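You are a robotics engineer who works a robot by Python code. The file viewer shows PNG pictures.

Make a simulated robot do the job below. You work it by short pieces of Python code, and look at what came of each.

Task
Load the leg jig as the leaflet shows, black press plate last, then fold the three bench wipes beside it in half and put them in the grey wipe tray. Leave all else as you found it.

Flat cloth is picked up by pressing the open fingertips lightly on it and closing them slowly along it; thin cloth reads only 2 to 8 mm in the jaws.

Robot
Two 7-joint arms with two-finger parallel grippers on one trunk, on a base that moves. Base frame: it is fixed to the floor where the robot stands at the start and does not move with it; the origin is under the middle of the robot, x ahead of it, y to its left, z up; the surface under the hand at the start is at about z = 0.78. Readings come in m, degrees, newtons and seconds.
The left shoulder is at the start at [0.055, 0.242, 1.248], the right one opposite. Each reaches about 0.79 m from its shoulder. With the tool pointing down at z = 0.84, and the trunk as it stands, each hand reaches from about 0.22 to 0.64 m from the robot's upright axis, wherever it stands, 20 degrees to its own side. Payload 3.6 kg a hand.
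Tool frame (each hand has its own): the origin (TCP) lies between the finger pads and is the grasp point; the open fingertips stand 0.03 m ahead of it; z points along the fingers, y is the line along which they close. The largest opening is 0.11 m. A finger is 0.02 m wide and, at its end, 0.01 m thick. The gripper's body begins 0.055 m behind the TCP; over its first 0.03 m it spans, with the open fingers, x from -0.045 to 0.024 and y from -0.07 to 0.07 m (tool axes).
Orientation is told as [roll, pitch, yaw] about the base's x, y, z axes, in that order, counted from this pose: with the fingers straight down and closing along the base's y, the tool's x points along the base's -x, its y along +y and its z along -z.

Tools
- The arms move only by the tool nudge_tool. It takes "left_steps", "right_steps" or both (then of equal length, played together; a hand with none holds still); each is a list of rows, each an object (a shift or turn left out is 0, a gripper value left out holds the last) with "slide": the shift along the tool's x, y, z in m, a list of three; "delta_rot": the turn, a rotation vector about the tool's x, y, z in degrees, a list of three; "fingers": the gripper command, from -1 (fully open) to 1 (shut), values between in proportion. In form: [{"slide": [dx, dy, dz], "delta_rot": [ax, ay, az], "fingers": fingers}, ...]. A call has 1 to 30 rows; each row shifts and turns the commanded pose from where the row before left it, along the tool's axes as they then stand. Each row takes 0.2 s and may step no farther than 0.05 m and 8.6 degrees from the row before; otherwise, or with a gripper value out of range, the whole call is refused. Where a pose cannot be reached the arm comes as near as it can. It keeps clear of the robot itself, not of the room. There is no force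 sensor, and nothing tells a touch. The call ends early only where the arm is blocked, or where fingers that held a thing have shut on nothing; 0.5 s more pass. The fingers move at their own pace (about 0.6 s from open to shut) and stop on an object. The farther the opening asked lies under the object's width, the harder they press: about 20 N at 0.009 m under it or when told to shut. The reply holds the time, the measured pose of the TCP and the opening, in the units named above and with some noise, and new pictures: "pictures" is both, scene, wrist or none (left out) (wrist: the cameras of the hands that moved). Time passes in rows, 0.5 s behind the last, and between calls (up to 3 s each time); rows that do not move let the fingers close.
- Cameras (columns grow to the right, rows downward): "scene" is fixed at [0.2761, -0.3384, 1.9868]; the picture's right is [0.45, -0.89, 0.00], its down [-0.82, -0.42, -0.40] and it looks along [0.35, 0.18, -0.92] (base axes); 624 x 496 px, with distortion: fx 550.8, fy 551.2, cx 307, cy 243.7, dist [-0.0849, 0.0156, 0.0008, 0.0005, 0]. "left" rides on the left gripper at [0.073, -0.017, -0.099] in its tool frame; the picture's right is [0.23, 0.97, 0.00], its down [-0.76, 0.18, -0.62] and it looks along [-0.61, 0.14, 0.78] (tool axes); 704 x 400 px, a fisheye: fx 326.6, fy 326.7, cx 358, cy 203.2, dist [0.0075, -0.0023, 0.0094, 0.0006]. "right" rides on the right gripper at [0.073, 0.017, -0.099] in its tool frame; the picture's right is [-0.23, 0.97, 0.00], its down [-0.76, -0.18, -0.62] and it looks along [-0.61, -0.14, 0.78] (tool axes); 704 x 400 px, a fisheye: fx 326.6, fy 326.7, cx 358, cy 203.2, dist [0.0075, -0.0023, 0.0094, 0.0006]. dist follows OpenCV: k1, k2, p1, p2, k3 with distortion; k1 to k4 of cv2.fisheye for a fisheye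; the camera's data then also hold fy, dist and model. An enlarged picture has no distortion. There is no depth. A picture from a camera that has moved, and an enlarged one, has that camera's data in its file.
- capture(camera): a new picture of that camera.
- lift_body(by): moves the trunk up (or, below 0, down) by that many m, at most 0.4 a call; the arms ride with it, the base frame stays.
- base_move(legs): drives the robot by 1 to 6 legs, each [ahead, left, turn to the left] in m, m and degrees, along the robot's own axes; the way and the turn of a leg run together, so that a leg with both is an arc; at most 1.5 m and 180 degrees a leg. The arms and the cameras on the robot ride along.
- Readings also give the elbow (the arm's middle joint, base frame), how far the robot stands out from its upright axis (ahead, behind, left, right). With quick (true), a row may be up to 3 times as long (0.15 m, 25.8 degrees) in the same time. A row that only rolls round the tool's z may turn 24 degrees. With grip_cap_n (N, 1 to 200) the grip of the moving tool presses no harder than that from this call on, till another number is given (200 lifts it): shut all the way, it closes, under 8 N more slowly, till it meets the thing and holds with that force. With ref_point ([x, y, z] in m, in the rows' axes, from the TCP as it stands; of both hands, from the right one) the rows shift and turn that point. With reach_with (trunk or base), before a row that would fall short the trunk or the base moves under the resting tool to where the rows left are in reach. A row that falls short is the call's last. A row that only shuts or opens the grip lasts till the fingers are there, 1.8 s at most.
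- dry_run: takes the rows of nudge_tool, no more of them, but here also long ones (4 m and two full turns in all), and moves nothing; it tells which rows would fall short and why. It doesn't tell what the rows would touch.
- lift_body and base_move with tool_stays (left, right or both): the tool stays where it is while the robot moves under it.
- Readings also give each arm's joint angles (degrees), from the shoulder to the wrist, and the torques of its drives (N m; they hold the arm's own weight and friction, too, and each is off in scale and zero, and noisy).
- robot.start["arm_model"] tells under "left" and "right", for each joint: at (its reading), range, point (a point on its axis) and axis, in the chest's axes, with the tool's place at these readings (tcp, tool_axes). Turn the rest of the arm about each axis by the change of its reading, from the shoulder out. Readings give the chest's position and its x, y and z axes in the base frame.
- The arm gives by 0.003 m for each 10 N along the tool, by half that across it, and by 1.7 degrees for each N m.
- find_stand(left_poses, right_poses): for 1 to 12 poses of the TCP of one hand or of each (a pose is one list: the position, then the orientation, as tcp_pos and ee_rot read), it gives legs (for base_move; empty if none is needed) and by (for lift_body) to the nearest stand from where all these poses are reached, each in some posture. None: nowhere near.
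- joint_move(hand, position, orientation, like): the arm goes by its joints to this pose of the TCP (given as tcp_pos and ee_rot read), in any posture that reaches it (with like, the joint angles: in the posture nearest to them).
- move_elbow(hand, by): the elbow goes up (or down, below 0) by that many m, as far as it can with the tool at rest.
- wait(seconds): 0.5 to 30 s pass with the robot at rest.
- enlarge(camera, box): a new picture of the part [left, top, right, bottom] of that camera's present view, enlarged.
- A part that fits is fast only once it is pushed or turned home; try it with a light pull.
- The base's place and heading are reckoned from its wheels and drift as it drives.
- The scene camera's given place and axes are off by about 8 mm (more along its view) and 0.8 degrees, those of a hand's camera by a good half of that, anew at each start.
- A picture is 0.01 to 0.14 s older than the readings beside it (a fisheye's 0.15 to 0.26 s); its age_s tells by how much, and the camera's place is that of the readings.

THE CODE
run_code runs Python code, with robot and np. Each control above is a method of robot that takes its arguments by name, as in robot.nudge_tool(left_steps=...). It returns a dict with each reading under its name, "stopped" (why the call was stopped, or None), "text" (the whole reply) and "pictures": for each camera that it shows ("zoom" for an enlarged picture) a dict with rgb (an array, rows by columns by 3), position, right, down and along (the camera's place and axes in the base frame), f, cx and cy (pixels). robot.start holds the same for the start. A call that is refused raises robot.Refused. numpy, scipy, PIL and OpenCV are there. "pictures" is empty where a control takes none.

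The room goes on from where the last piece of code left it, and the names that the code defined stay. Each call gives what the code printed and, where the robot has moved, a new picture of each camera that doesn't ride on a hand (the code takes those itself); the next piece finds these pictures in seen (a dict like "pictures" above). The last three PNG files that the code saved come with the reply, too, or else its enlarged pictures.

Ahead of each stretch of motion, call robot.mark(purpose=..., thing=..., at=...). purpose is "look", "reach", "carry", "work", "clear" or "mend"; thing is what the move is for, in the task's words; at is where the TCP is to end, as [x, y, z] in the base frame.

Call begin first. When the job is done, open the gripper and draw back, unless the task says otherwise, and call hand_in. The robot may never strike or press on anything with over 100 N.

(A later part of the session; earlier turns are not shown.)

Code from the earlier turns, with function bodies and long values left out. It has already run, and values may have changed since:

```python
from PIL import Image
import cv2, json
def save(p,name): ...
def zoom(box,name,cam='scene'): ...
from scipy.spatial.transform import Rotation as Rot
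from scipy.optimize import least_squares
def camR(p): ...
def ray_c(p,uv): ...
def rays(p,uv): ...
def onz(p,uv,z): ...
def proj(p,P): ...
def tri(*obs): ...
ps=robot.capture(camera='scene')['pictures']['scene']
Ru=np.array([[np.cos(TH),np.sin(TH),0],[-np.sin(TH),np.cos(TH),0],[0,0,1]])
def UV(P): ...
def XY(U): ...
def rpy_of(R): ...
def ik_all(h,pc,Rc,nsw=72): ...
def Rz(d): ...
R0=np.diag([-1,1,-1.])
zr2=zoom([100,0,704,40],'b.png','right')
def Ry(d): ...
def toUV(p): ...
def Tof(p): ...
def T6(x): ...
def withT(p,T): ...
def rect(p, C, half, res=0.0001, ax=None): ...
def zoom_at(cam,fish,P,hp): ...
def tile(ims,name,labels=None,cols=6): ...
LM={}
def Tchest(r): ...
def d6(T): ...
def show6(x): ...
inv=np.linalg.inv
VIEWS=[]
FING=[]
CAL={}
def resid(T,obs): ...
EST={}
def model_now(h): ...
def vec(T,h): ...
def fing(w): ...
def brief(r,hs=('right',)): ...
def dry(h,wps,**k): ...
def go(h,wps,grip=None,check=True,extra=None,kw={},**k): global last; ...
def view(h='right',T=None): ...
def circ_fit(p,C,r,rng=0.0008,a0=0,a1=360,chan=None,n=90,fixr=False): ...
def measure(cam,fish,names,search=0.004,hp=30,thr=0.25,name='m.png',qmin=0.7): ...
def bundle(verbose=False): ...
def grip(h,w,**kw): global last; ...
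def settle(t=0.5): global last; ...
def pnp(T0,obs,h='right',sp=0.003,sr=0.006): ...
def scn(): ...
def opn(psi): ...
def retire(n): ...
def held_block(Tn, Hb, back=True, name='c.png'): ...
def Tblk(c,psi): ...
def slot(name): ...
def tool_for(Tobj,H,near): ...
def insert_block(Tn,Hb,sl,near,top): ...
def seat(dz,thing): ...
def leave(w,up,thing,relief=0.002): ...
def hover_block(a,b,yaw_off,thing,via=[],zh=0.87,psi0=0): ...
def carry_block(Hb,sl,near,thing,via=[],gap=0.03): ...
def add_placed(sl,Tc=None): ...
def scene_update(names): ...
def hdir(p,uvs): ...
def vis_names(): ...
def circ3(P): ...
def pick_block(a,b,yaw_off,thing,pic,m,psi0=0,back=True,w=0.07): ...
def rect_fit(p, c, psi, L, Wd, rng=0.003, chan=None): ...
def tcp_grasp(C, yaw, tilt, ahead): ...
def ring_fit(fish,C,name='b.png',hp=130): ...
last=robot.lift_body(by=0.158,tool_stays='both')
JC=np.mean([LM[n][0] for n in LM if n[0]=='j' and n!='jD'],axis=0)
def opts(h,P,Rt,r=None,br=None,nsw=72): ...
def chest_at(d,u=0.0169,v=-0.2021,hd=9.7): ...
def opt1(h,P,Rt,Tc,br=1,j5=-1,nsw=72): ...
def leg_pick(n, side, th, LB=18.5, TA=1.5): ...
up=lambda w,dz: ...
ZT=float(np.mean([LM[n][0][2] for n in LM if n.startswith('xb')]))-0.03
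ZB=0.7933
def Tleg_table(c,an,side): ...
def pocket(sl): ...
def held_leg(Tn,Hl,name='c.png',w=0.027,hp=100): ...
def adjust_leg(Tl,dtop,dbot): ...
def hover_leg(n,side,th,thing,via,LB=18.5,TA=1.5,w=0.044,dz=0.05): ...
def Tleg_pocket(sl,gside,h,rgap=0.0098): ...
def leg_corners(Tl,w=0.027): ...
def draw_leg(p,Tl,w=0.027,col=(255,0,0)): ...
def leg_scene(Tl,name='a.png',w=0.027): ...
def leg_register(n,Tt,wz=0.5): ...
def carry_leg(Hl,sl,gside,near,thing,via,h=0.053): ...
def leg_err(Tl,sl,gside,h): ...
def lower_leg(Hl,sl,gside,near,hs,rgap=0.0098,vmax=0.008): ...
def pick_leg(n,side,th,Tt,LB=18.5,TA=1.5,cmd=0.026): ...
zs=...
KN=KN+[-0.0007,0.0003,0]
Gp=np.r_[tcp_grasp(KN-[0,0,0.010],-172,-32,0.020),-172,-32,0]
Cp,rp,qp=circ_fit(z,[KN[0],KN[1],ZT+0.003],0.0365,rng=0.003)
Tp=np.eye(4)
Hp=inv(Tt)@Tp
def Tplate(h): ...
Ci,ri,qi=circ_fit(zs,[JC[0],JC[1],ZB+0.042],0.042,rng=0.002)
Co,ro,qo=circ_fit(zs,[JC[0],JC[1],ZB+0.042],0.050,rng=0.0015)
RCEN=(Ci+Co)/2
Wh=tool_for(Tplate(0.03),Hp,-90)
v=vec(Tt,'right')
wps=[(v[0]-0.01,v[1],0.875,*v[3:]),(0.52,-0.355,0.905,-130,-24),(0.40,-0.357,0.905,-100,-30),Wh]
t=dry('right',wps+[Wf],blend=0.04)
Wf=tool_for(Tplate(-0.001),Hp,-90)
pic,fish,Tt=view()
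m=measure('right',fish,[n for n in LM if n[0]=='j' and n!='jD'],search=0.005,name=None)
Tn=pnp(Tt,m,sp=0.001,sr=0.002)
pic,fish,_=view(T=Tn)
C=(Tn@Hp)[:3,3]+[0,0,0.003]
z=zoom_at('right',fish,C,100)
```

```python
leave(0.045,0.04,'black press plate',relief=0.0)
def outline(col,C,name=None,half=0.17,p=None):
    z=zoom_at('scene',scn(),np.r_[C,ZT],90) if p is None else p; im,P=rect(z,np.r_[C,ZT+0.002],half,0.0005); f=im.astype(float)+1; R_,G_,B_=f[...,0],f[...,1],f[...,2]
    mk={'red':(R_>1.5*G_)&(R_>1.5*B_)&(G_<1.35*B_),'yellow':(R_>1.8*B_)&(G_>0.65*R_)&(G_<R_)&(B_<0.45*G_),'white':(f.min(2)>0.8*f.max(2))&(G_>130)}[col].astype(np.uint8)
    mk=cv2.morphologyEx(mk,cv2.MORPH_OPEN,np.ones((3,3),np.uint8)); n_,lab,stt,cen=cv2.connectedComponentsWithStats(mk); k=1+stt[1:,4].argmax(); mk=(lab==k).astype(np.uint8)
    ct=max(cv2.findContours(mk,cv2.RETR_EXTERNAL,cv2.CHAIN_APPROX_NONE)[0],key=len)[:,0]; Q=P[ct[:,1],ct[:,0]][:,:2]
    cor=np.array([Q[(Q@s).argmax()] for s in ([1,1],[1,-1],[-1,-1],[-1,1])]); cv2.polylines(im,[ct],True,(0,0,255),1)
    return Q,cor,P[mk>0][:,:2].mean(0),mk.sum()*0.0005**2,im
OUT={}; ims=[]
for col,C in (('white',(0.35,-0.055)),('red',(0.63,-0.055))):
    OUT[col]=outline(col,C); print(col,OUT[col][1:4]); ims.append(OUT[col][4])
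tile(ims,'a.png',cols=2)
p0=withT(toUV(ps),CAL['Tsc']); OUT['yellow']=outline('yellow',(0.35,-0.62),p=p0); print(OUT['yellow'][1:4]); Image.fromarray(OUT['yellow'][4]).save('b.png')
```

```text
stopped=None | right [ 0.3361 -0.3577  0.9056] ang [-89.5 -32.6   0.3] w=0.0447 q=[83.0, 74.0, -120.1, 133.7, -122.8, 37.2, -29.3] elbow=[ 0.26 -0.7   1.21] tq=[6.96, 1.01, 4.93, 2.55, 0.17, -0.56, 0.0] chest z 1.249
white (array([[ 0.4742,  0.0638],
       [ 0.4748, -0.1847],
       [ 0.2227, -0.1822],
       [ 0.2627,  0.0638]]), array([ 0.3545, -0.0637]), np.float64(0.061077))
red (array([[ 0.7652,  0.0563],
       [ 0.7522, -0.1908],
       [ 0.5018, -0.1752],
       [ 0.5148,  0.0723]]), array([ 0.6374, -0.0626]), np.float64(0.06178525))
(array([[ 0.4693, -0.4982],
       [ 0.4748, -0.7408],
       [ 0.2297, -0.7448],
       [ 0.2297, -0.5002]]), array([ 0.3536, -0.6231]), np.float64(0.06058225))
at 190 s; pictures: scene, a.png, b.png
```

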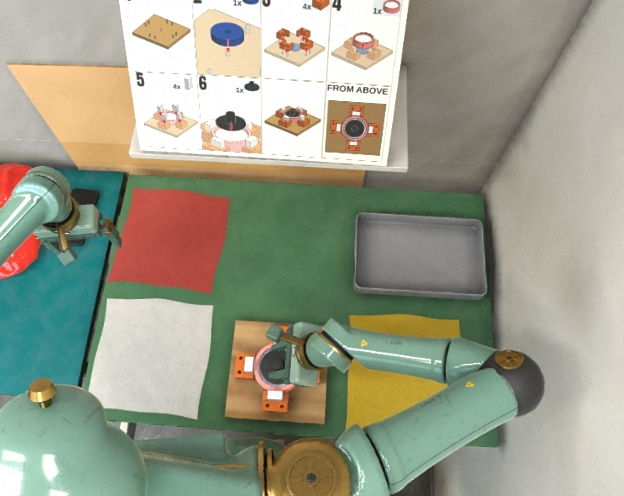

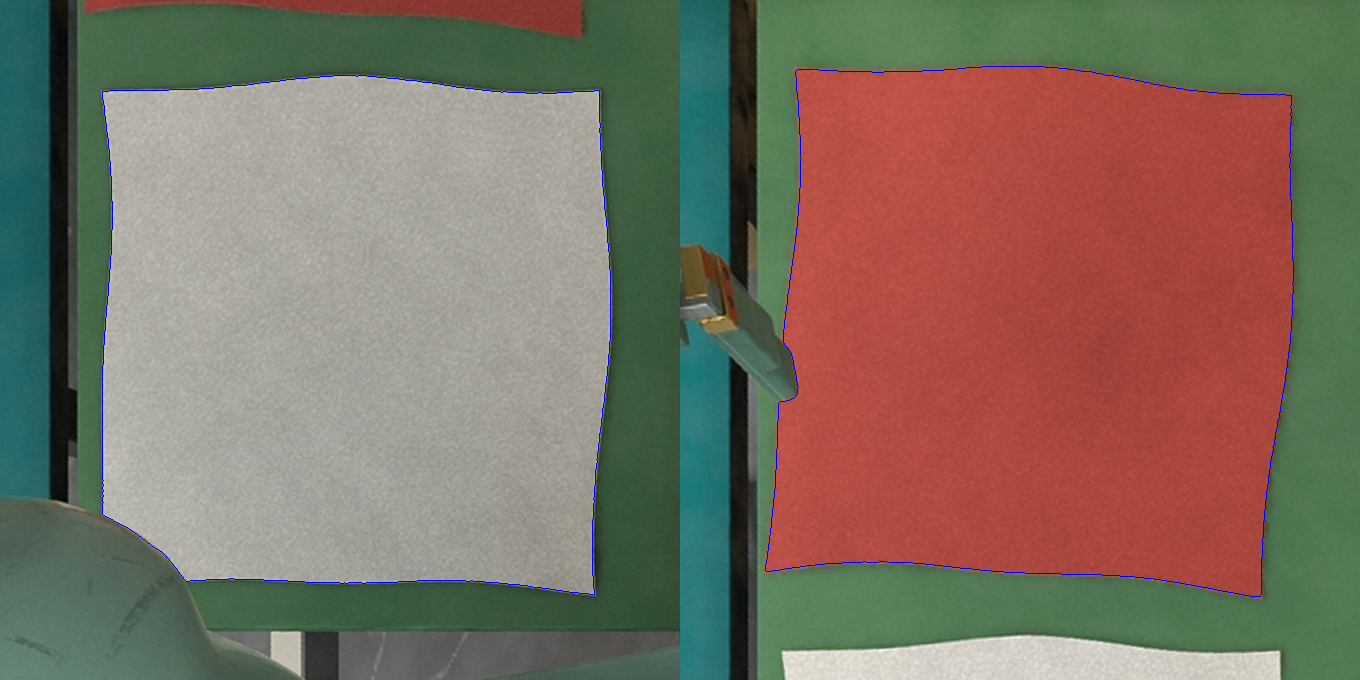

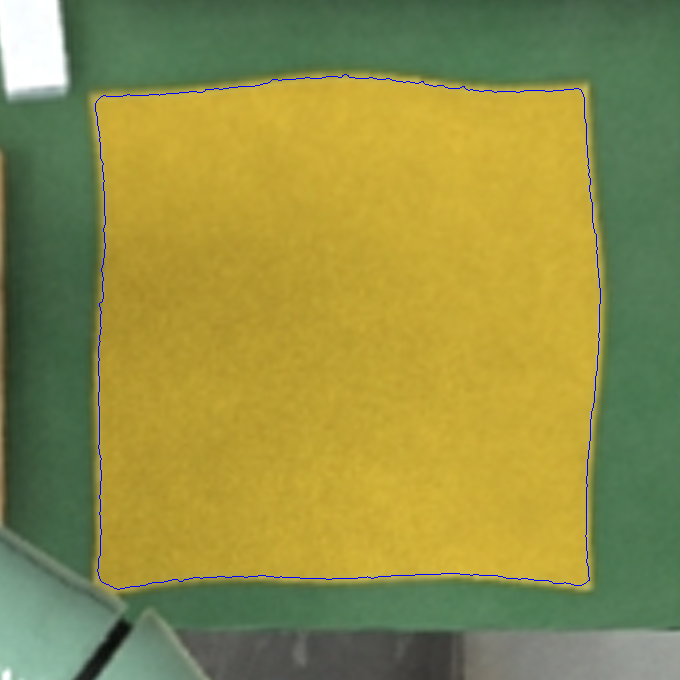

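```python
def LR(yaw,lean=0): return Ry(-lean)@Rz(yaw)@R0
def tipT(tip,yaw,lean=0):
    T=np.eye(4); T[:3,:3]=LR(yaw,lean); T[:3,3]=np.array(tip)-0.03*T[:3,2]; return T
def opt2(h,T,Tc,nsw=48):
    return opt1(h,T[:3,3],T[:3,:3],Tc,br=1 if h=='right' else -1,j5=-1 if h=='right' else 1,nsw=nsw)
POSES={'W':[((0.351,0.039,ZT),(0.351,-0.161,ZT),0),((0.351,0.039,0.97),(0.351,-0.161,0.97),0)],
 'R':[((0.640,0.040,ZT),(0.630,-0.160,ZT),0),((0.60,0.04,0.96),(0.60,-0.16,0.96),30)],
 'Y':[((0.352,-0.523,ZT),(0.352,-0.723,ZT),0),((0.352,-0.523,0.95),(0.352,-0.723,0.95),0)],
 'T':[((0.62,-0.551,0.96),(0.62,-0.751,0.96),35),((0.69,-0.551,0.90),(0.69,-0.751,0.90),50),((0.585,-0.551,0.795),(0.585,-0.751,0.795),20)]}
def score(key,Tc,yl,yr=-90,full=False):
    out=[]
    for L_,R_,lean in POSES[key]:
        a=opt2('left',tipT(L_,yl,lean),Tc); b=opt2('right',tipT(R_,yr,lean),Tc)
        if full: print(key,lean,'L',None if a is None else (int(a[0]),np.round(a[1]).astype(int).tolist(),np.round(a[2],2)),'R',None if b is None else (int(b[0]),np.round(b[1]).astype(int).tolist(),np.round(b[2],2)))
        out+=[-1 if a is None else a[0],-1 if b is None else b[0]]
        if min(out)<0 and not full: break
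    return min(out)
for key in 'WR':
    for yl in (90,270): print('here',key,yl,[int(score(key,chest_at(d),yl)) for d in (0,0.1,0.15,0.2)])
res=[]
for u in (0.02,0.06,0.09):
  for v in (-0.2,-0.26,-0.32):
    for hd in (-15,-25,-35,-45):
      for d in (0,0.08,0.16):
        Tc=chest_at(d,u,v,hd)
        for yl in (90,270):
            s=score('T',Tc,yl)
            if s>0: res.append((int(s),int(score('Y',Tc,yl)),u,v,hd,d,yl))
res.sort(key=lambda r:-min(r[:2]))
for r_ in res[:50]: print(r_)
```

```text
here W 90 [16, 6, 10, 4]
here W 270 [18, 10, 10, 4]
here R 90 [-1, 14, 6, 9]
here R 270 [-1, 25, 32, 35]
(22, 14, 0.06, -0.2, -35, 0.16, 90)
(22, 14, 0.06, -0.2, -35, 0.16, 270)
(22, 14, 0.09, -0.2, -35, 0.16, 90)
(22, 14, 0.09, -0.2, -35, 0.16, 270)
(3, 2, 0.09, -0.2, -25, 0.16, 90)
(3, 2, 0.09, -0.2, -25, 0.16, 270)
(1, 5, 0.06, -0.2, -25, 0.16, 90)
(1, 5, 0.06, -0.2, -25, 0.16, 270)
(22, 1, 0.09, -0.26, -45, 0.16, 90)
(22, 1, 0.09, -0.26, -45, 0.16, 270)
(16, 0, 0.06, -0.26, -35, 0.08, 90)
(16, 0, 0.06, -0.26, -35, 0.08, 270)
(0, 0, 0.09, -0.26, -15, 0.16, 90)
(0, 0, 0.09, -0.26, -15, 0.16, 270)
(5, -1, 0.02, -0.26, -25, 0.08, 90)
(7, -1, 0.02, -0.26, -25, 0.08, 270)
(17, -1, 0.02, -0.26, -25, 0.16, 90)
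(17, -1, 0.02, -0.26, -25, 0.16, 270)
(16, -1, 0.02, -0.26, -35, 0.16, 90)
(16, -1, 0.02, -0.26, -35, 0.16, 270)
(4, -1, 0.02, -0.32, -25, 0.08, 90)
(4, -1, 0.02, -0.32, -25, 0.08, 270)
(16, -1, 0.02, -0.32, -35, 0.16, 90)
(16, -1, 0.02, -0.32, -35, 0.16, 270)
(12, -1, 0.06, -0.26, -25, 0.08, 90)
(12, -1, 0.06, -0.26, -25, 0.08, 270)
(4, -1, 0.06, -0.26, -25, 0.16, 90)
(4, -1, 0.06, -0.26, -25, 0.16, 270)
(34, -1, 0.06, -0.26, -35, 0.16, 90)
(34, -1, 0.06, -0.26, -35, 0.16, 270)
(7, -1, 0.06, -0.32, -25, 0, 90)
(7, -1, 0.06, -0.32, -25, 0, 270)
(9, -1, 0.06, -0.32, -35, 0.08, 90)
(9, -1, 0.06, -0.32, -35, 0.08, 270)
(3, -1, 0.06, -0.32, -35, 0.16, 90)
(3, -1, 0.06, -0.32, -35, 0.16, 270)
(13, -1, 0.06, -0.32, -45, 0.16, 90)
(13, -1, 0.06, -0.32, -45, 0.16, 270)
(10, -1, 0.09, -0.26, -25, 0.08, 90)
(10, -1, 0.09, -0.26, -25, 0.08, 270)
(30, -1, 0.09, -0.26, -35, 0.08, 90)
(30, -1, 0.09, -0.26, -35, 0.08, 270)
(19, -1, 0.09, -0.26, -35, 0.16, 90)
(19, -1, 0.09, -0.26, -35, 0.16, 270)
(2, -1, 0.09, -0.32, -35, 0.08, 90)
(2, -1, 0.09, -0.32, -35, 0.08, 270)
(12, -1, 0.09, -0.32, -45, 0.08, 90)
(12, -1, 0.09, -0.32, -45, 0.08, 270)
(14, -1, 0.09, -0.32, -45, 0.16, 90)
(14, -1, 0.09, -0.32, -45, 0.16, 270)
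at 190 s; pictures: none, as the robot has not moved
```

```python
res=[]
for u in (0.02,0.04,0.06,0.08):
  for v in (-0.16,-0.18,-0.2,-0.22,-0.24):
    for hd in (-28,-32,-36,-40):
      for d in (0.1,0.14,0.18,0.22):
        Tc=chest_at(d,u,v,hd); s=score('T',Tc,270)
        if s>0: res.append((int(s),int(score('Y',Tc,270)),u,v,hd,d))
res.sort(key=lambda r:-min(r[:2]))
for r_ in res[:25]: print(r_)
for stand in [(0.16,0.06,-0.2,-35),(0.18,0.05,-0.2,-34)]:
    print(stand); Tc=chest_at(*stand); score('T',Tc,270,full=True); score('Y',Tc,270,full=True)
for stand in [(0.0,0.0169,-0.2021,9.7),(0.16,0.0169,-0.2021,9.7),(0.16,0.05,-0.2,15),(0.16,0.05,-0.2,25)]:
    print(stand); Tc=chest_at(*stand); score('W',Tc,270,full=True); score('R',Tc,270,full=True)
```

```text
(20, 20, 0.08, -0.18, -40, 0.18)
(24, 19, 0.08, -0.22, -36, 0.1)
(23, 18, 0.08, -0.2, -36, 0.14)
(20, 17, 0.06, -0.18, -36, 0.18)
(21, 15, 0.06, -0.18, -36, 0.22)
(23, 15, 0.08, -0.16, -40, 0.22)
(18, 15, 0.08, -0.18, -36, 0.14)
(20, 15, 0.08, -0.18, -36, 0.18)
(27, 15, 0.08, -0.18, -40, 0.22)
(15, 14, 0.06, -0.2, -32, 0.14)
(25, 14, 0.06, -0.2, -36, 0.18)
(26, 14, 0.06, -0.2, -40, 0.22)
(20, 14, 0.08, -0.18, -36, 0.22)
(13, 13, 0.04, -0.18, -32, 0.22)
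(16, 13, 0.06, -0.16, -36, 0.22)
(15, 13, 0.08, -0.2, -32, 0.14)
(29, 13, 0.08, -0.2, -40, 0.18)
(31, 13, 0.08, -0.2, -40, 0.22)
(12, 13, 0.04, -0.18, -32, 0.18)
(26, 12, 0.04, -0.2, -36, 0.22)
(13, 11, 0.06, -0.18, -32, 0.18)
(13, 11, 0.06, -0.18, -32, 0.22)
(15, 11, 0.08, -0.16, -36, 0.18)
(16, 11, 0.08, -0.16, -36, 0.22)
(11, 12, 0.08, -0.2, -32, 0.1)
(0.16, 0.06, -0.2, -35)
T 35 L (23, [111, 0, -90, 67, 104, -123, 50], array([ 0.52, -0.26,  1.12])) R (42, [110, 20, -92, 50, -101, 69, -115], array([ 0.21, -0.7 ,  1.12]))
T 50 L (23, [97, 1, -87, 62, 72, -116, 43], array([ 0.53, -0.26,  1.05])) R (30, [100, 10, -91, 33, -86, 43, -122], array([ 0.25, -0.66,  1.06]))
T 20 L (22, [93, 0, -88, 62, 94, -108, 43], array([ 0.52, -0.26,  1.03])) R (36, [96, 14, -90, 38, -110, 74, -122], array([ 0.23, -0.67,  1.04]))
Y 0 L (19, [89, -4, -91, 88, 111, -109, 72], array([ 0.5 , -0.28,  1.01])) R (14, [74, 46, -64, 97, -149, 118, -119], array([ 0.06, -0.75,  0.98]))
Y 0 L (19, [119, -4, -90, 88, 140, -109, 71], array([ 0.5 , -0.28,  1.17])) R (37, [129, 47, -109, 97, -107, 106, -112], array([ 0.06, -0.75,  1.17]))
(0.18, 0.05, -0.2, -34)
T 35 L (21, [114, -1, -89, 64, 106, -123, 48], array([ 0.51, -0.26,  1.11])) R (43, [114, 20, -93, 49, -100, 71, -115], array([ 0.21, -0.7 ,  1.11]))
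T 50 L (22, [104, 0, -93, 61, 77, -113, 43], array([ 0.52, -0.26,  1.06])) R (33, [103, 12, -92, 36, -88, 45, -119], array([ 0.24, -0.67,  1.05]))
T 20 L (22, [96, -1, -88, 62, 96, -110, 43], array([ 0.52, -0.26,  1.02])) R (38, [99, 16, -91, 42, -110, 76, -120], array([ 0.23, -0.68,  1.03]))
Y 0 L (18, [92, -4, -89, 88, 114, -112, 73], array([ 0.5 , -0.27,  1.  ])) R (9, [129, 39, -138, 99, -92, 67, -96], array([ 0.11, -0.75,  1.15]))
Y 0 L (18, [122, -4, -89, 86, 143, -111, 71], array([ 0.49, -0.27,  1.16])) R (26, [140, 45, -120, 96, -98, 101, -111], array([ 0.06, -0.75,  1.19]))
(0.0, 0.0169, -0.2021, 9.7)
W 0 L (37, [43, 40, -72, 106, 79, -101, -7], array([0.16, 0.25, 1.05])) R (27, [79, 9, -119, 98, -134, 73, -2], array([ 0.41, -0.41,  1.14]))
W 0 L (18, [60, 44, -61, 126, 121, -135, 23], array([0.2 , 0.27, 1.12])) R (27, [111, 11, -116, 116, -106, 74, 0], array([ 0.42, -0.41,  1.32]))
R 0 L None R None
R 30 L (55, [84, 32, -91, 89, 77, -75, -14], array([0.28, 0.23, 1.19])) R (26, [105, 10, -121, 87, -132, 72, -12], array([ 0.42, -0.41,  1.28]))
(0.16, 0.0169, -0.2021, 9.7)
W 0 L (8, [68, 49, -70, 135, 111, -125, 24], array([0.23, 0.3 , 0.96])) R (19, [123, 4, -124, 124, -108, 62, 18], array([ 0.46, -0.37,  1.17]))
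W 0 L (10, [117, 50, -81, 134, 151, -121, 28], array([0.26, 0.31, 1.14])) R (21, [106, 12, -71, 123, -126, 133, -17], array([ 0.47, -0.41,  1.11]))
R 0 L (36, [95, 14, -89, 51, 115, -100, -31], array([0.37, 0.15, 1.04])) R (33, [96, 11, -94, 63, -124, 98, -58], array([ 0.47, -0.4 ,  1.04]))
R 30 L (39, [88, 32, -56, 104, 99, -123, 1], array([0.32, 0.24, 1.02])) R (36, [128, 18, -106, 102, -128, 94, -24], array([ 0.45, -0.44,  1.2 ]))
(0.16, 0.05, -0.2, 15)
W 0 L (7, [70, 44, -74, 137, 112, -127, 27], array([0.24, 0.3 , 0.95])) R (10, [134, -3, -131, 133, -106, 46, 39], array([ 0.48, -0.3 ,  1.22]))
W 0 L (8, [117, 44, -79, 136, 151, -120, 29], array([0.27, 0.31, 1.15])) R (12, [106, 14, -68, 132, -123, 133, -4], array([ 0.53, -0.38,  1.11]))
R 0 L (32, [94, 10, -89, 56, 114, -101, -27], array([0.38, 0.16, 1.03])) R (45, [101, 23, -102, 82, -118, 92, -43], array([ 0.53, -0.42,  1.06]))
R 30 L (37, [88, 26, -58, 107, 100, -125, 4], array([0.33, 0.25, 1.02])) R (29, [136, 24, -114, 114, -123, 91, -12], array([ 0.49, -0.44,  1.23]))
(0.16, 0.05, -0.2, 25)
W 0 L (16, [74, 30, -78, 127, 113, -128, 22], array([0.21, 0.29, 0.95])) R (2, [77, 29, -88, 142, -159, 126, 0], array([ 0.53, -0.38,  0.96]))
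W 0 L (18, [125, 31, -89, 126, 146, -108, 14], array([0.23, 0.3 , 1.18])) R (3, [106, 24, -65, 141, -117, 132, 6], array([ 0.56, -0.34,  1.11]))
R 0 L (2, [94, -20, -88, 14, 113, -99, -50], array([0.35, 0.06, 1.04])) R (41, [104, 40, -105, 96, -118, 89, -35], array([ 0.56, -0.43,  1.08]))
R 30 L (40, [113, 17, -89, 94, 100, -89, -9], array([0.29, 0.25, 1.13])) R (18, [143, 37, -121, 125, -124, 92, -8], array([ 0.51, -0.43,  1.24]))
at 190 s; pictures: none, as the robot has not moved
```

```python
def PT6(w):
    T=np.eye(4); T[:3,:3]=Ry(-w[4])@Rz(w[3])@Ry(-w[5])@R0; T[:3,3]=np.array(w[:3])-0.03*T[:3,2]; return T
def tip_now(h):
    T=EST.get(h,model_now(h)); return T[:3,3]+0.03*T[:3,2]
NOM={'left':np.r_[tip_now('left'),10,0,0],'right':np.r_[tip_now('right'),-90,0,-32.5]}
def path2(wl,wr,vmax=0.035,amax=7.5,blend=0.03,n=None):
    V=np.c_[np.array([NOM['left']]+[np.r_[w,np.zeros(6-len(w))] for w in wl]),np.array([NOM['right']]+[np.r_[w,np.zeros(6-len(w))] for w in wr])]
    dV=np.diff(V,axis=0); seg=[]
    for d in dV:
        a=max(np.linalg.norm(d[3:6]),np.linalg.norm(d[9:12])); seg.append(max(np.linalg.norm(d[:3])/vmax,np.linalg.norm(d[6:9])/vmax,a/amax,1e-6))
    S=np.r_[0,np.cumsum(seg)]; g=np.linspace(0,S[-1],800); I=lambda s:np.array([np.interp(s,S,V[:,k]) for k in range(12)]).T; D=I(g)
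    for i in range(1,len(V)-1):
        b=min(blend/vmax,seg[i-1]/2,seg[i]/2); k=(g>S[i]-b)&(g<S[i]+b); t=((g[k]-S[i]+b)/(2*b))[:,None]; D[k]=(1-t)**2*I(S[i]-b)+2*t*(1-t)*V[i]+t*t*I(S[i]+b)
    if n is None: n=int(np.ceil(S[-1]))+(2 if S[-1]>2 else 1 if S[-1]>0.3 else 0)
    w=np.minimum(np.minimum(np.arange(n)+1,n-np.arange(n))/2.5,1.0); s=np.r_[0,np.cumsum(w)]/w.sum()*S[-1]
    return np.array([np.interp(s,g,D[:,k]) for k in range(12)]).T,s/S[-1]
def rows2(wl,wr,grip=None,resync=True,fade=1.0,**k):
    P,s=path2(wl,wr,**k); out={}
    for h,o in (('left',0),('right',6)):
        Ts=[PT6(p_[o:o+6]) for p_ in P]
        if resync:
            xi=d6(inv(Ts[0])@EST.get(h,model_now(h))); Ts=[T@T6(max(0,1-si/fade)*xi) for T,si in zip(Ts,s)]
        rows=[]
        for i,(a,b) in enumerate(zip(Ts[:-1],Ts[1:])):
            d=inv(a)@b; row={'slide':[float(x) for x in d[:3,3]],'delta_rot':[float(x) for x in Rot.from_matrix(d[:3,:3]).as_rotvec(degrees=True)]}
            if grip is not None:
                g=grip(h,s[i+1]) if callable(grip) else grip
                if g is not None: row['fingers']=fing(g)
            rows.append(row)
        out[h+'_steps']=rows
    return out,P[-1]
def brief2():
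    print('stopped',last['stopped'],'chest z',last['chest position'][2])
    for h in ('left','right'):
        T=model_now(h); e=d6(inv(PT6(NOM[h]))@T)
        print(' %s tip %s off-nominal %s rot %s w=%.4f q=%s elbow=%s tq=%s'%(h,np.round(T[:3,3]+0.03*T[:3,2],4),np.round(1000*(T[:3,3]+0.03*T[:3,2]-NOM[h][:3]),1),np.round(np.degrees(e[3:]),1),last[h+'_gripper_width'],np.round(last[h+'_joint angles']).astype(int).tolist(),np.round(UV(last[h+'_elbow']),2),last[h+'_joint torques']))
def dry2(wl,wr,**k):
    rows,e=rows2(wl,wr,**k)
    if len(rows['left_steps'])>30: k['n']=30; rows,e=rows2(wl,wr,**k)
    t=robot.dry_run(**rows)['text']; print(len(rows['left_steps']),t); return 'short' not in t
def go_both(wl,wr,pre=[],**k):
    global last
    rows,e=rows2(wl,wr,**k); rows={h:pre+r for h,r in rows.items()}; t=robot.dry_run(**rows)['text']
    if 'short' in t: print(t); raise RuntimeError('would fall short')
    last=robot.nudge_tool(**rows,pictures='none'); NOM['left']=e[:6]; NOM['right']=e[6:]; EST.clear(); brief2()
    if last['stopped']: print(last['text'][:700])
def basepose(w):
    T=PT6(w); return [float(x) for x in XY(T[:3,3])]+[float(x) for x in rpy_of(Ru.T@T[:3,:3])]
Ls=[(0.69,-0.551,0.89,-90,50,0),(0.59,-0.551,0.80,-90,35,0),(0.352,-0.523,ZT,-90,0,0)]; Rs=[(0.69,-0.751,0.89,-90,50,0),(0.59,-0.751,0.80,-90,35,0),(0.352,-0.723,ZT,-90,0,0)]
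print(robot.find_stand(left_poses=[basepose(w) for w in Ls],right_poses=[basepose(w) for w in Rs])['text'])
WL=np.array([0.351,0.039]); WR=np.array([0.351,-0.161])
dry2([(0.42,0.04,0.90,-35),(*WL,ZT+0.045,-90),(*WL,ZT,-90),(*WL,0.95,-90),(0.49,-0.05,0.96,-90),(0.49,-0.25,0.96,-90)],[(0.345,-0.25,0.89,-90,0,-14),(*WR,ZT+0.045,-90),(*WR,ZT,-90),(*WR,0.95,-90),(0.49,-0.25,0.96,-90),(0.49,-0.45,0.96,-90)])
```

```text
legs: [[0.075, -0.15, 0.0], [0.0, 0.0, -30.0]]
by: -0.1
30 every row is in reach
at 190 s; pictures: scene
```

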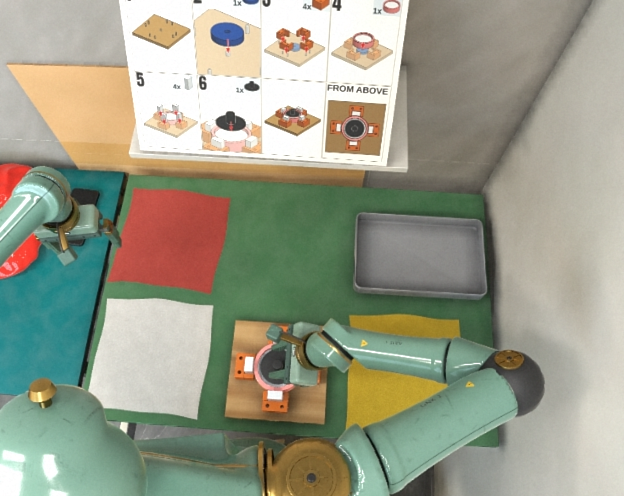

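```python
robot.mark(purpose='reach',thing='white bench wipe',at=[float(x) for x in XY([*WR,ZT+0.03])])
go_both([(0.42,0.04,0.90,-35),(*WL,ZT+0.04,-90)],[(0.345,-0.25,0.89,-90,0,-14),(*WR,ZT+0.04,-90)],grip=lambda h,s:0.05 if h=='right' else max(0.05,0.11-0.08*s),blend=0.05)
settle(); pl,fl,Tl_=view('left'); pr,fr,Tr_=view('right'); save(pl,'a.png'); save(pr,'b.png')
mr=measure('right',fr,[n for n in LM if n[0]=='j' and n!='jD'],search=0.005,name=None); print(resid(Tof(fr),mr))
zlf=zoom([230,100,500,290],'c.png','left')
```

```text
stopped None chest z 1.2488
 left tip [0.3515 0.0388 0.8191] off-nominal [ 0.5 -0.2 -0.1] rot [-0.1  0.2  0.1] w=0.0499 q=[36, 38, -58, 112, 85, -118, -2] elbow=[0.15 0.24 1.03] tq=[9.68, 2.97, 6.77, 3.15, 0.14, 0.2, -0.14]
 right tip [ 0.3516 -0.1607  0.8192] off-nominal [0.6 0.3 0.1] rot [0.3 0.1 0.2] w=0.0497 q=[82, 12, -116, 104, -133, 79, -3] elbow=[ 0.41 -0.42  1.16] tq=[13.66, -0.69, 6.37, 1.56, -0.11, -0.27, 0.08]
{}
at 194 s; pictures: scene, a.png, b.png, c.png
```

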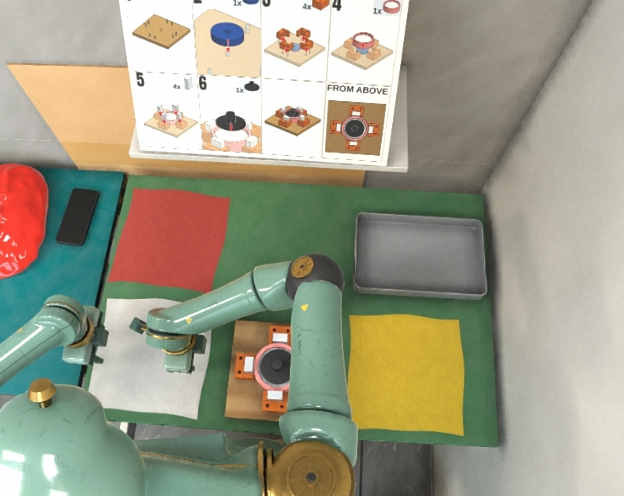

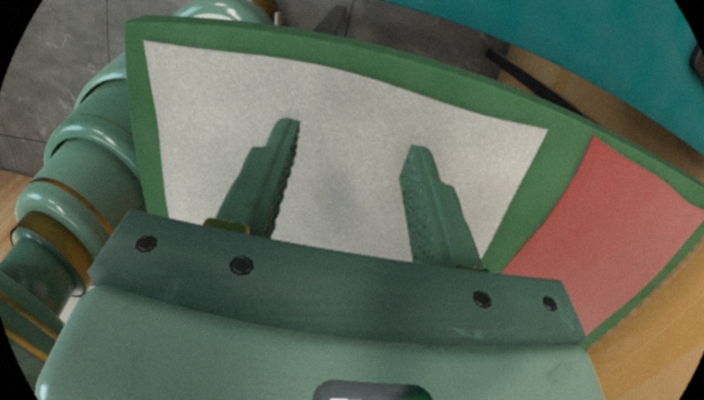

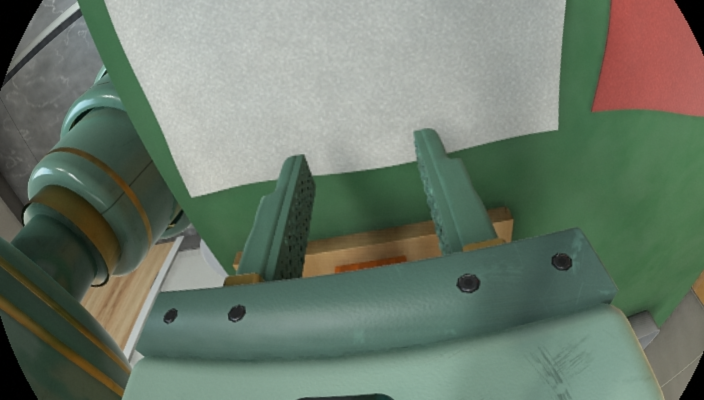

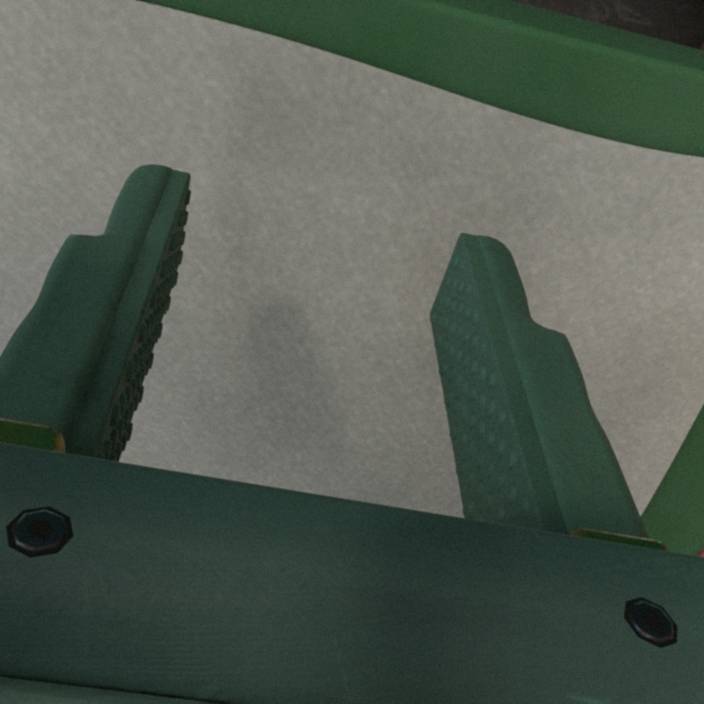

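```python
zu=withT(zoom([150,0,600,60],'a.png','left'),Tof(fl))
zc1=withT(zoom([110,10,190,80],'b.png','left'),Tof(fl)); zc2=withT(zoom([520,100,620,170],'c.png','left'),Tof(fl))
print(onz(fl,[(144,40),(549,129),(594,136)],ZT+0.002), onz(fr,[(192,197),(558,129),(593,111)],ZT+0.002))
print('start picture white near-left',onz(p0,(84,410),ZT+0.002))
```

```text
[[0.2197 0.0659 0.7811]
 [0.4709 0.0637 0.7811]
 [0.5104 0.0714 0.7811]] [[ 0.2235 -0.1822  0.7811]
 [ 0.475  -0.1853  0.7811]
 [ 0.5025 -0.1757  0.7811]]
start picture white near-left [0.222  0.0645 0.7811]
at 194 s; pictures: a.png, b.png, c.png
```

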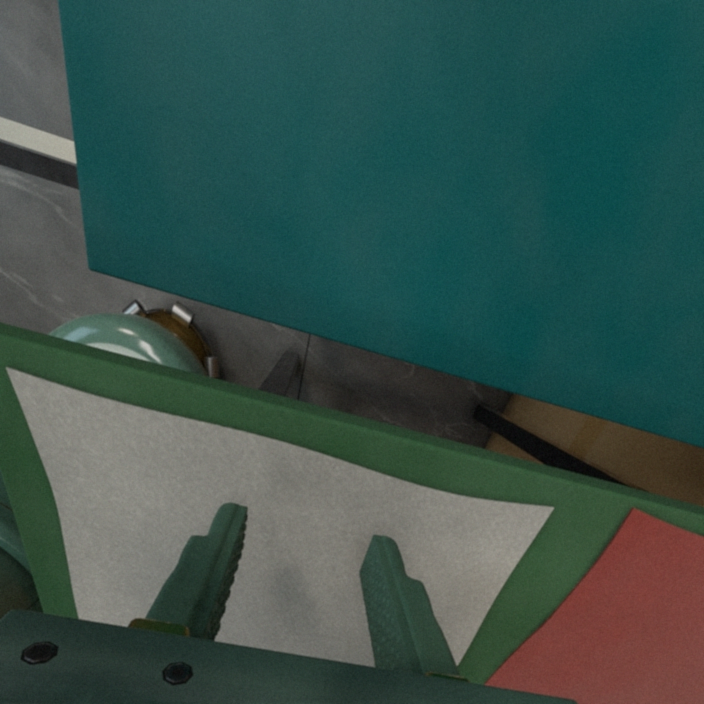

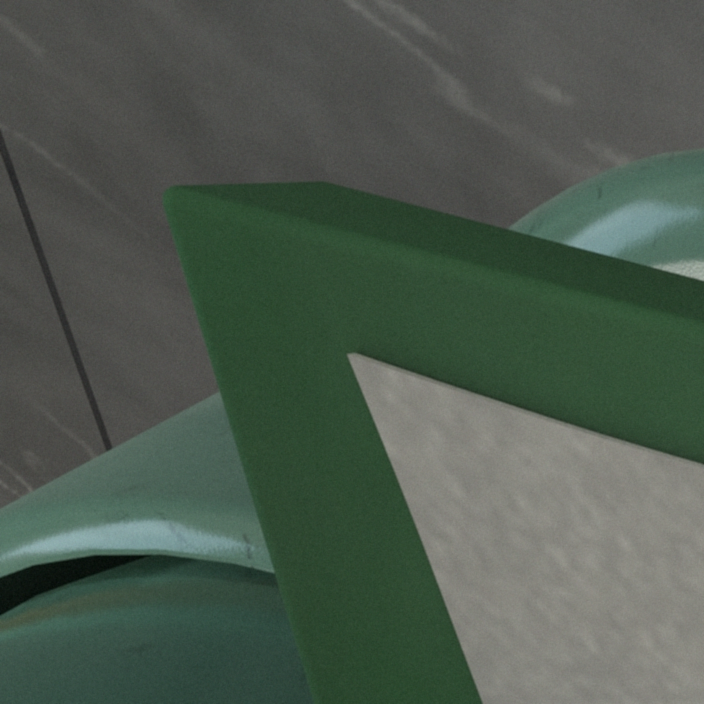

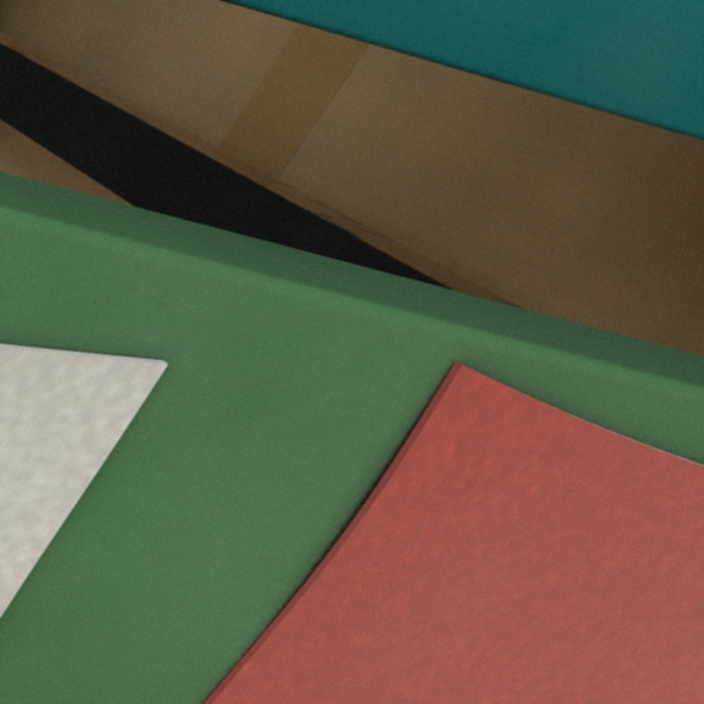

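```python
print('front leg foot',onz(zu,[(287,350),(300,353),(297,372)],0),'rear',onz(zu,[(478,405),(475,416)],0),'wheel',onz(zu,(180,315),0.05))
zlf=withT(zlf,Tof(fl))
for uv,P in [((188,174),(1,-1)),((463,233),(1,1)),((431,316),(-1,1))]: FING.append(('left',ray_c(zlf,uv)[0],P[0],P[1]*0.025))
def cray(z,uv): return ray_c(z,uv)[0]
# cloth corners as landmarks: scene rays and hand-camera rays
zsw=withT(zoom([70,270,230,430],'a.png'),CAL['Tsc'])
LM['cWFL']=[np.r_[OUT['white'][1][0],ZT+0.002],0,'corner']; LM['cRNL']=[np.r_[OUT['red'][1][3],ZT+0.002],0,'corner']
LM['cTNL']=[np.array([0.207,0.077,ZT]),0,'corner']
print(onz(zc2,[(167,362),(459,365)],ZT+0.002),LM['cWFL'][0],LM['cRNL'][0],'white near-left',onz(zc1,(349,353),ZT+0.002),'table corner',onz(zc1,(163,187),ZT))
z0=withT(zoom([70,385,110,425],'b.png'),CAL['Tsc']); z1=withT(zoom([95,265,135,315],'c.png'),CAL['Tsc'])
```

```text
front leg foot [[ 0.2927  0.0346  0.    ]
 [ 0.3213  0.0357  0.    ]
 [ 0.3219 -0.0003  0.    ]] rear [[ 0.7507  0.0311 -0.    ]
 [ 0.7555  0.0081  0.    ]] wheel [0.08   0.0469 0.05  ]
[[0.4702 0.063  0.7811]
 [0.5091 0.0716 0.7811]] [0.4742 0.0638 0.7811] [0.5148 0.0723 0.7811] white near-left [0.2193 0.0658 0.7811] table corner [0.204  0.0764 0.7791]
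at 194 s; pictures: a.png, b.png, c.png
```

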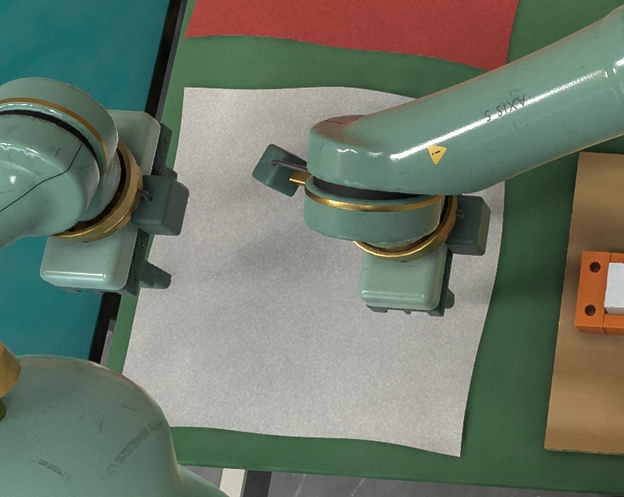

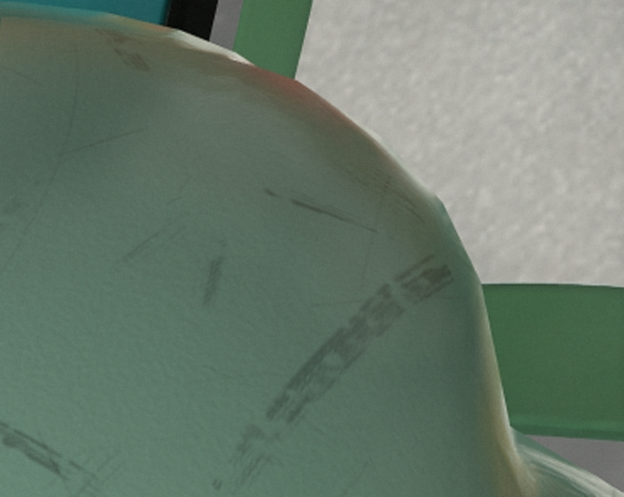

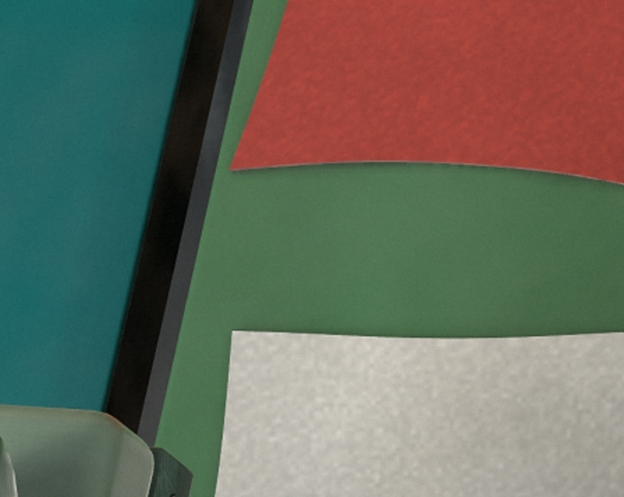

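```python
bundle(); print('Xl',show6(CAL['Xleft']),np.degrees(CAL['qleft']))
LM['cWFL'][0]=onz(z1,(232.5,331),ZT+0.002); LM['cRNL'][0]=onz(z1,(231.5,171),ZT+0.0015); LM['cWNL']=[np.array([0.2225,0.0648,ZT+0.002]),0,'corner']
print(LM['cWFL'][0],LM['cRNL'][0])
pl,fl,Tl_=view('left')
ml={'cWFL':cray(zc2,(167,362)),'cRNL':cray(zc2,(458,365)),'cWNL':cray(zc1,(349,353)),'cTNL':cray(zc1,(163,187))}
print(resid(Tof(fl),ml))
def pnp_soft(T0,obs,h,sg=0.0005,sp=0.003,sr=0.004):
    X=CAL['X_'+h]; P=np.array([LM[n][0] for n in obs]); D=np.array(list(obs.values()))
    def f(x):
        T=T0@T6(x)@X; c=(P-T[:3,3])@T[:3,:3]; return np.r_[np.cross(c,D).ravel()/sg,x/([sp]*3+[sr]*3)]
    s=least_squares(f,np.zeros(6),x_scale=0.001); T=T0@T6(s.x); print('pnp',show6(s.x),np.round(np.sqrt(np.diag(inv(s.jac.T@s.jac)))[:3]*1000,2),resid(T@X,obs)); return T
TL=pnp_soft(Tl_,ml,'left'); print('left tip',TL[:3,3]+0.03*TL[:3,2], 'model',Tl_[:3,3]+0.03*Tl_[:3,2])
zb_=withT(zr2,VIEWS[0]['true']@CAL['X_right'])
for zz in (0.02,0.04): print('pedal',onz(zb_,[(128,228),(138,225),(156,255),(148,262)],zz)[:,:2].ravel())
print('bin foot',onz(zb_,[(140,255),(153,275),(155,295),(145,312)],0.0)[:,:2].ravel(),'wheel',onz(zb_,[(212,232),(219,238),(245,247)],0.05)[:,:2].ravel())
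```

```text
Xl mm [2.21 2.6  1.08] deg [ 0.26 -0.19  0.1 ] [ 0.4567 -0.0488  0.2135  0.1095  0.1572  0.0043 -0.0665]
[0.4739 0.0636 0.7811] [0.5131 0.0723 0.7806]
{'cWFL': [-0.51, -0.18], 'cRNL': [-0.26, -0.55], 'cWNL': [2.16, 1.87], 'cTNL': [2.59, 0.08]}
pnp mm [ 0.09 -0.59 -1.74] deg [ 0.13  0.01 -0.2 ] [0.39 0.71 0.42] {'cWFL': [-0.18, -0.06], 'cRNL': [0.28, -0.19], 'cWNL': [-0.05, 0.99], 'cTNL': [0.16, -0.73]}
left tip [0.3524 0.0387 0.823 ] model [0.353  0.0386 0.8213]
pedal [-0.1683 -0.5172 -0.152  -0.483  -0.0668 -0.4956 -0.0723 -0.5354]
pedal [-0.1611 -0.5124 -0.1452 -0.4789 -0.0616 -0.4913 -0.067  -0.5303]
bin foot [-0.1075 -0.5482 -0.0424 -0.5567  0.0022 -0.6023  0.0139 -0.6848] wheel [ 0.0174 -0.2883  0.0424 -0.2788  0.1134 -0.2202]
at 194 s; pictures: none, as the robot has not moved
```

```python
pr,fr,Tr_=view('right')
ztr_=withT(zoom([0,60,150,400],'a.png','right'),Tof(fr)); ztl_=withT(zoom([0,40,130,400],'b.png','left'),TL@CAL['X_left'])
Tc=Tchest(last); print(Tc)
def draw_chest(z,name,secs):
    im=np.clip(z['rgb']*1.3,0,255).astype(np.uint8); th=np.linspace(0,2*np.pi,120)
    for (zc,x0,a,b),col in zip(secs,[(255,0,0),(255,255,0),(0,255,255),(255,0,255),(255,128,0),(0,0,255)]):
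        P=np.c_[x0+a*np.cos(th),b*np.sin(th),np.full(120,zc)]@Tc[:3,:3].T+Tc[:3,3]; c=(P-z['position'])@camR(z); uv=proj(z,P)
        for k in range(119):
            if c[k,2]>0.02 and c[k+1,2]>0.02: cv2.line(im,tuple(uv[k].astype(int)),tuple(uv[k+1].astype(int)),col,1)
    Image.fromarray(im).save(name)
secs=[(-0.55,0,0.10,0.10),(-0.45,0,0.10,0.10),(-0.36,0,0.10,0.10),(-0.28,0,0.10,0.10),(-0.2,0,0.10,0.10)]
draw_chest(ztr_,'a.png',secs); draw_chest(ztl_,'b.png',secs)
```

```text
[[ 0.9813 -0.1663  0.0964  0.0502]
 [ 0.1655  0.9861  0.0163 -0.1964]
 [-0.0978 -0.0001  0.9952  1.2488]
 [ 0.      0.      0.      1.    ]]
at 194 s; pictures: a.png, b.png
```

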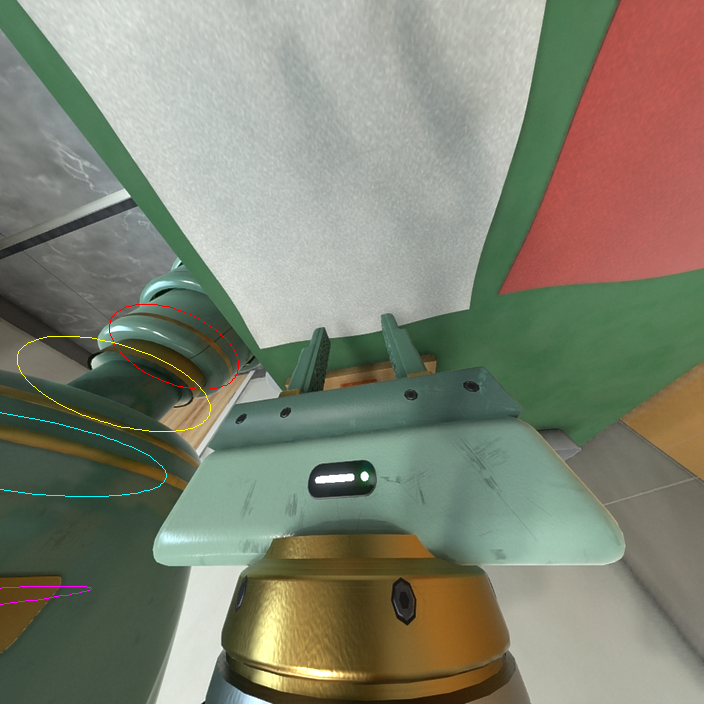

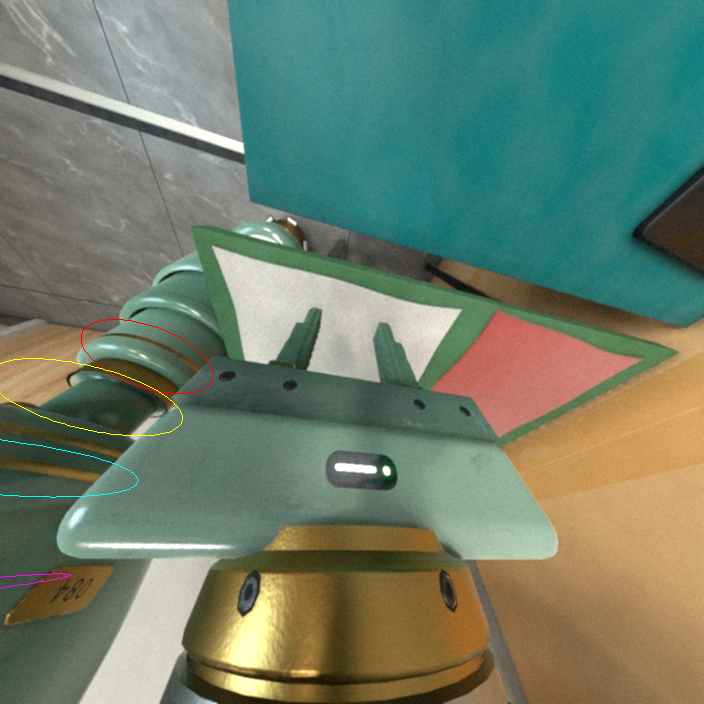

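```python
def support(z,uvs):
    out=[]; o=Tc[:3,:3].T@(z['position']-Tc[:3,3])
    for uv in uvs:
        d=Tc[:3,:3].T@rays(z,uv)[0]; t=-(o[:2]@d[:2])/(d[:2]@d[:2]); P=o+t*d; out.append([P[2],np.hypot(*P[:2]),np.degrees(np.arctan2(P[1],P[0]))])
    return np.array(out)
print(support(ztr_,[(163,420),(185,440),(198,460),(190,570),(175,635),(155,700)])); print(support(ztl_,[(135,432),(148,562),(115,635),(80,700)]))
Pl,e=tri((ztr_,(61,577)),(ztl_,(112,567))); print('label',Tc[:3,:3].T@(Pl-Tc[:3,3]),e)
# the gold bands: level curves in the chest frame
for zc in (-0.32,-0.335,-0.35):
    A=[]
    for z_,uvs in ((ztr_,[(2,432),(60,441),(120,459),(180,485)]),(ztl_,[(2,460),(50,467),(95,477)])):
        o=Tc[:3,:3].T@(z_['position']-Tc[:3,3]); d=rays(z_,uvs)@Tc[:3,:3]; A.append((o+d*((zc-o[2])/d[:,2])[:,None])[:,:2].ravel())
    print(zc,np.round(A[0],3),np.round(A[1],3))
```

```text
[[ -0.4321   0.0517 -72.8264]
 [ -0.4104   0.0917 -66.4081]
 [ -0.3853   0.1209 -61.5906]
 [ -0.2841   0.1682 -53.452 ]
 [ -0.2496   0.1776 -51.7749]
 [ -0.2251   0.1812 -51.1194]]
[[ -0.4259   0.0542 -47.8449]
 [ -0.2828   0.1601 -33.6533]
 [ -0.2363   0.1649 -32.9865]
 [ -0.2073   0.164  -33.1103]]
label [ 0.1445 -0.0253 -0.2794] [0.0003 0.0003]
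-0.32 [ 0.18   0.049  0.188  0.034  0.188  0.007  0.174 -0.041] [0.162 0.128 0.172 0.112 0.179 0.088]
-0.335 [ 0.132  0.047  0.143  0.027  0.142 -0.006  0.124 -0.067] [0.11  0.095 0.123 0.076 0.132 0.045]
-0.35 [ 0.084  0.045  0.097  0.021  0.096 -0.02   0.075 -0.094] [0.058 0.062 0.074 0.039 0.084 0.002]
at 194 s; pictures: none, as the robot has not moved
```

```python
PROF=np.array([(-0.43,.05,.05),(-0.41,.085,.092),(-0.385,.11,.123),(-0.335,.138,.16),(-0.28,.147,.178),(-0.23,.15,.19),(-0.1,.15,.195)])
zz_=np.linspace(-0.43,-0.1,40); th=np.linspace(0,2*np.pi,48); CH=np.array([[np.interp(z_,PROF[:,0],PROF[:,1])*np.cos(t),np.interp(z_,PROF[:,0],PROF[:,2])*np.sin(t),z_] for z_ in zz_ for t in th])
def chest_clear(Tc):
    P=CH@Tc[:3,:3].T+Tc[:3,3]; du=np.maximum(0.207-P[:,0],0); dz=np.maximum(np.maximum(P[:,2]-0.78,0.755-P[:,2]),0); return np.hypot(du,dz).min()
def base_pts(u,v,hd):
    P=[0.235*np.array([np.cos(t),np.sin(t)]) for t in th]
    for b in (60,-60,180):
        for rr,tt in ((0.285,0),(0.283,0.04),(0.283,-0.04),(0.275,0.075),(0.275,-0.075),(0.24,0.075),(0.24,-0.075)): P.append((Rz(b)@[rr,tt,0])[:2])
    return np.array(P)@Rz(hd)[:2,:2].T+[u,v]
def base_clear(u,v,hd):
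    P=base_pts(u,v,hd); box=lambda lo,hi: np.linalg.norm(np.maximum(np.maximum(np.array(lo)-P,P-np.array(hi)),0),axis=1).min()
    return np.array([box((0.29,0.003),(0.325,0.037)),box((-0.165,-0.55),(-0.062,-0.482)),(np.linalg.norm(P-[-0.09,-0.66],axis=1)-0.115).min()])
POSES['T']=[((0.62,-0.556,0.955),(0.62,-0.746,0.955),40),((0.695,-0.556,0.89),(0.695,-0.746,0.89),55),((0.59,-0.556,0.80),(0.59,-0.746,0.80),35)]
POSES['Y']=[((0.352,-0.528,ZT),(0.352,-0.718,ZT),0),((0.38,-0.528,0.95),(0.38,-0.718,0.95),10)]
def elbow_v(h,T,Tc):
    s=ik_all(h,Tc[:3,:3].T@(T[:3,3]-Tc[:3,3]),Tc[:3,:3].T@T[:3,:3],48)
    return None if s is None else (s[1]@Tc[:3,:3].T+Tc[:3,3])[:,1].min()
res=[]
for u in (0.0,0.02,0.04,0.06,0.08):
  for v in (-0.18,-0.2,-0.22,-0.24,-0.26):
    for hd in (-28,-32,-36,-40,-44):
      bc_=np.min([base_clear(u,v,a) for a in np.linspace(hd,9.7,6)],axis=0)
      if bc_.min()<0.018: continue
      for d in (0.06,0.09,0.12,0.15,0.18):
        Tc_=chest_at(d,u,v,hd); cc=min(chest_clear(Tc_),chest_clear(chest_at(d,u,v,0)))
        if cc<0.016: continue
        s=score('T',Tc_,270)
        if s>0:
            y=score('Y',Tc_,270)
            if y>0: res.append((int(s),int(y),u,v,hd,d,round(cc,3),np.round(bc_,3).tolist(),round(elbow_v('right',tipT((0.352,-0.718,ZT),-90),Tc_),3)))
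res.sort(key=lambda r:-min(r[:2]))
for r_ in res[:25]: print(r_)
print('now',base_clear(0.0169,-0.2021,9.7),chest_clear(chest_at(0.157)))
```

```text
(10, 10, 0.08, -0.22, -32, 0.06, np.float64(0.024), [0.022, 0.057, 0.073], np.float64(-0.761))
(14, 8, 0.06, -0.22, -32, 0.09, np.float64(0.019), [0.035, 0.037, 0.065], np.float64(-0.767))
(8, 5, 0.04, -0.22, -28, 0.12, np.float64(0.019), [0.05, 0.037, 0.06], np.float64(-0.779))
(5, 11, 0.06, -0.22, -28, 0.09, np.float64(0.02), [0.037, 0.055, 0.068], np.float64(-0.775))
(7, 5, 0.06, -0.24, -28, 0.06, np.float64(0.04), [0.049, 0.039, 0.051], np.float64(-0.783))
(16, 5, 0.08, -0.24, -32, 0.06, np.float64(0.024), [0.038, 0.046, 0.056], np.float64(-0.78))
(11, 4, 0.04, -0.24, -28, 0.09, np.float64(0.035), [0.064, 0.028, 0.042], np.float64(-0.788))
(19, 3, 0.06, -0.24, -32, 0.09, np.float64(0.019), [0.05, 0.036, 0.047], np.float64(-0.786))
(8, 3, 0.08, -0.24, -28, 0.06, np.float64(0.025), [0.036, 0.046, 0.062], np.float64(-0.788))
now [0.1074 0.0559 0.1205] 0.028354551388337153
at 194 s; pictures: none, as the robot has not moved
```

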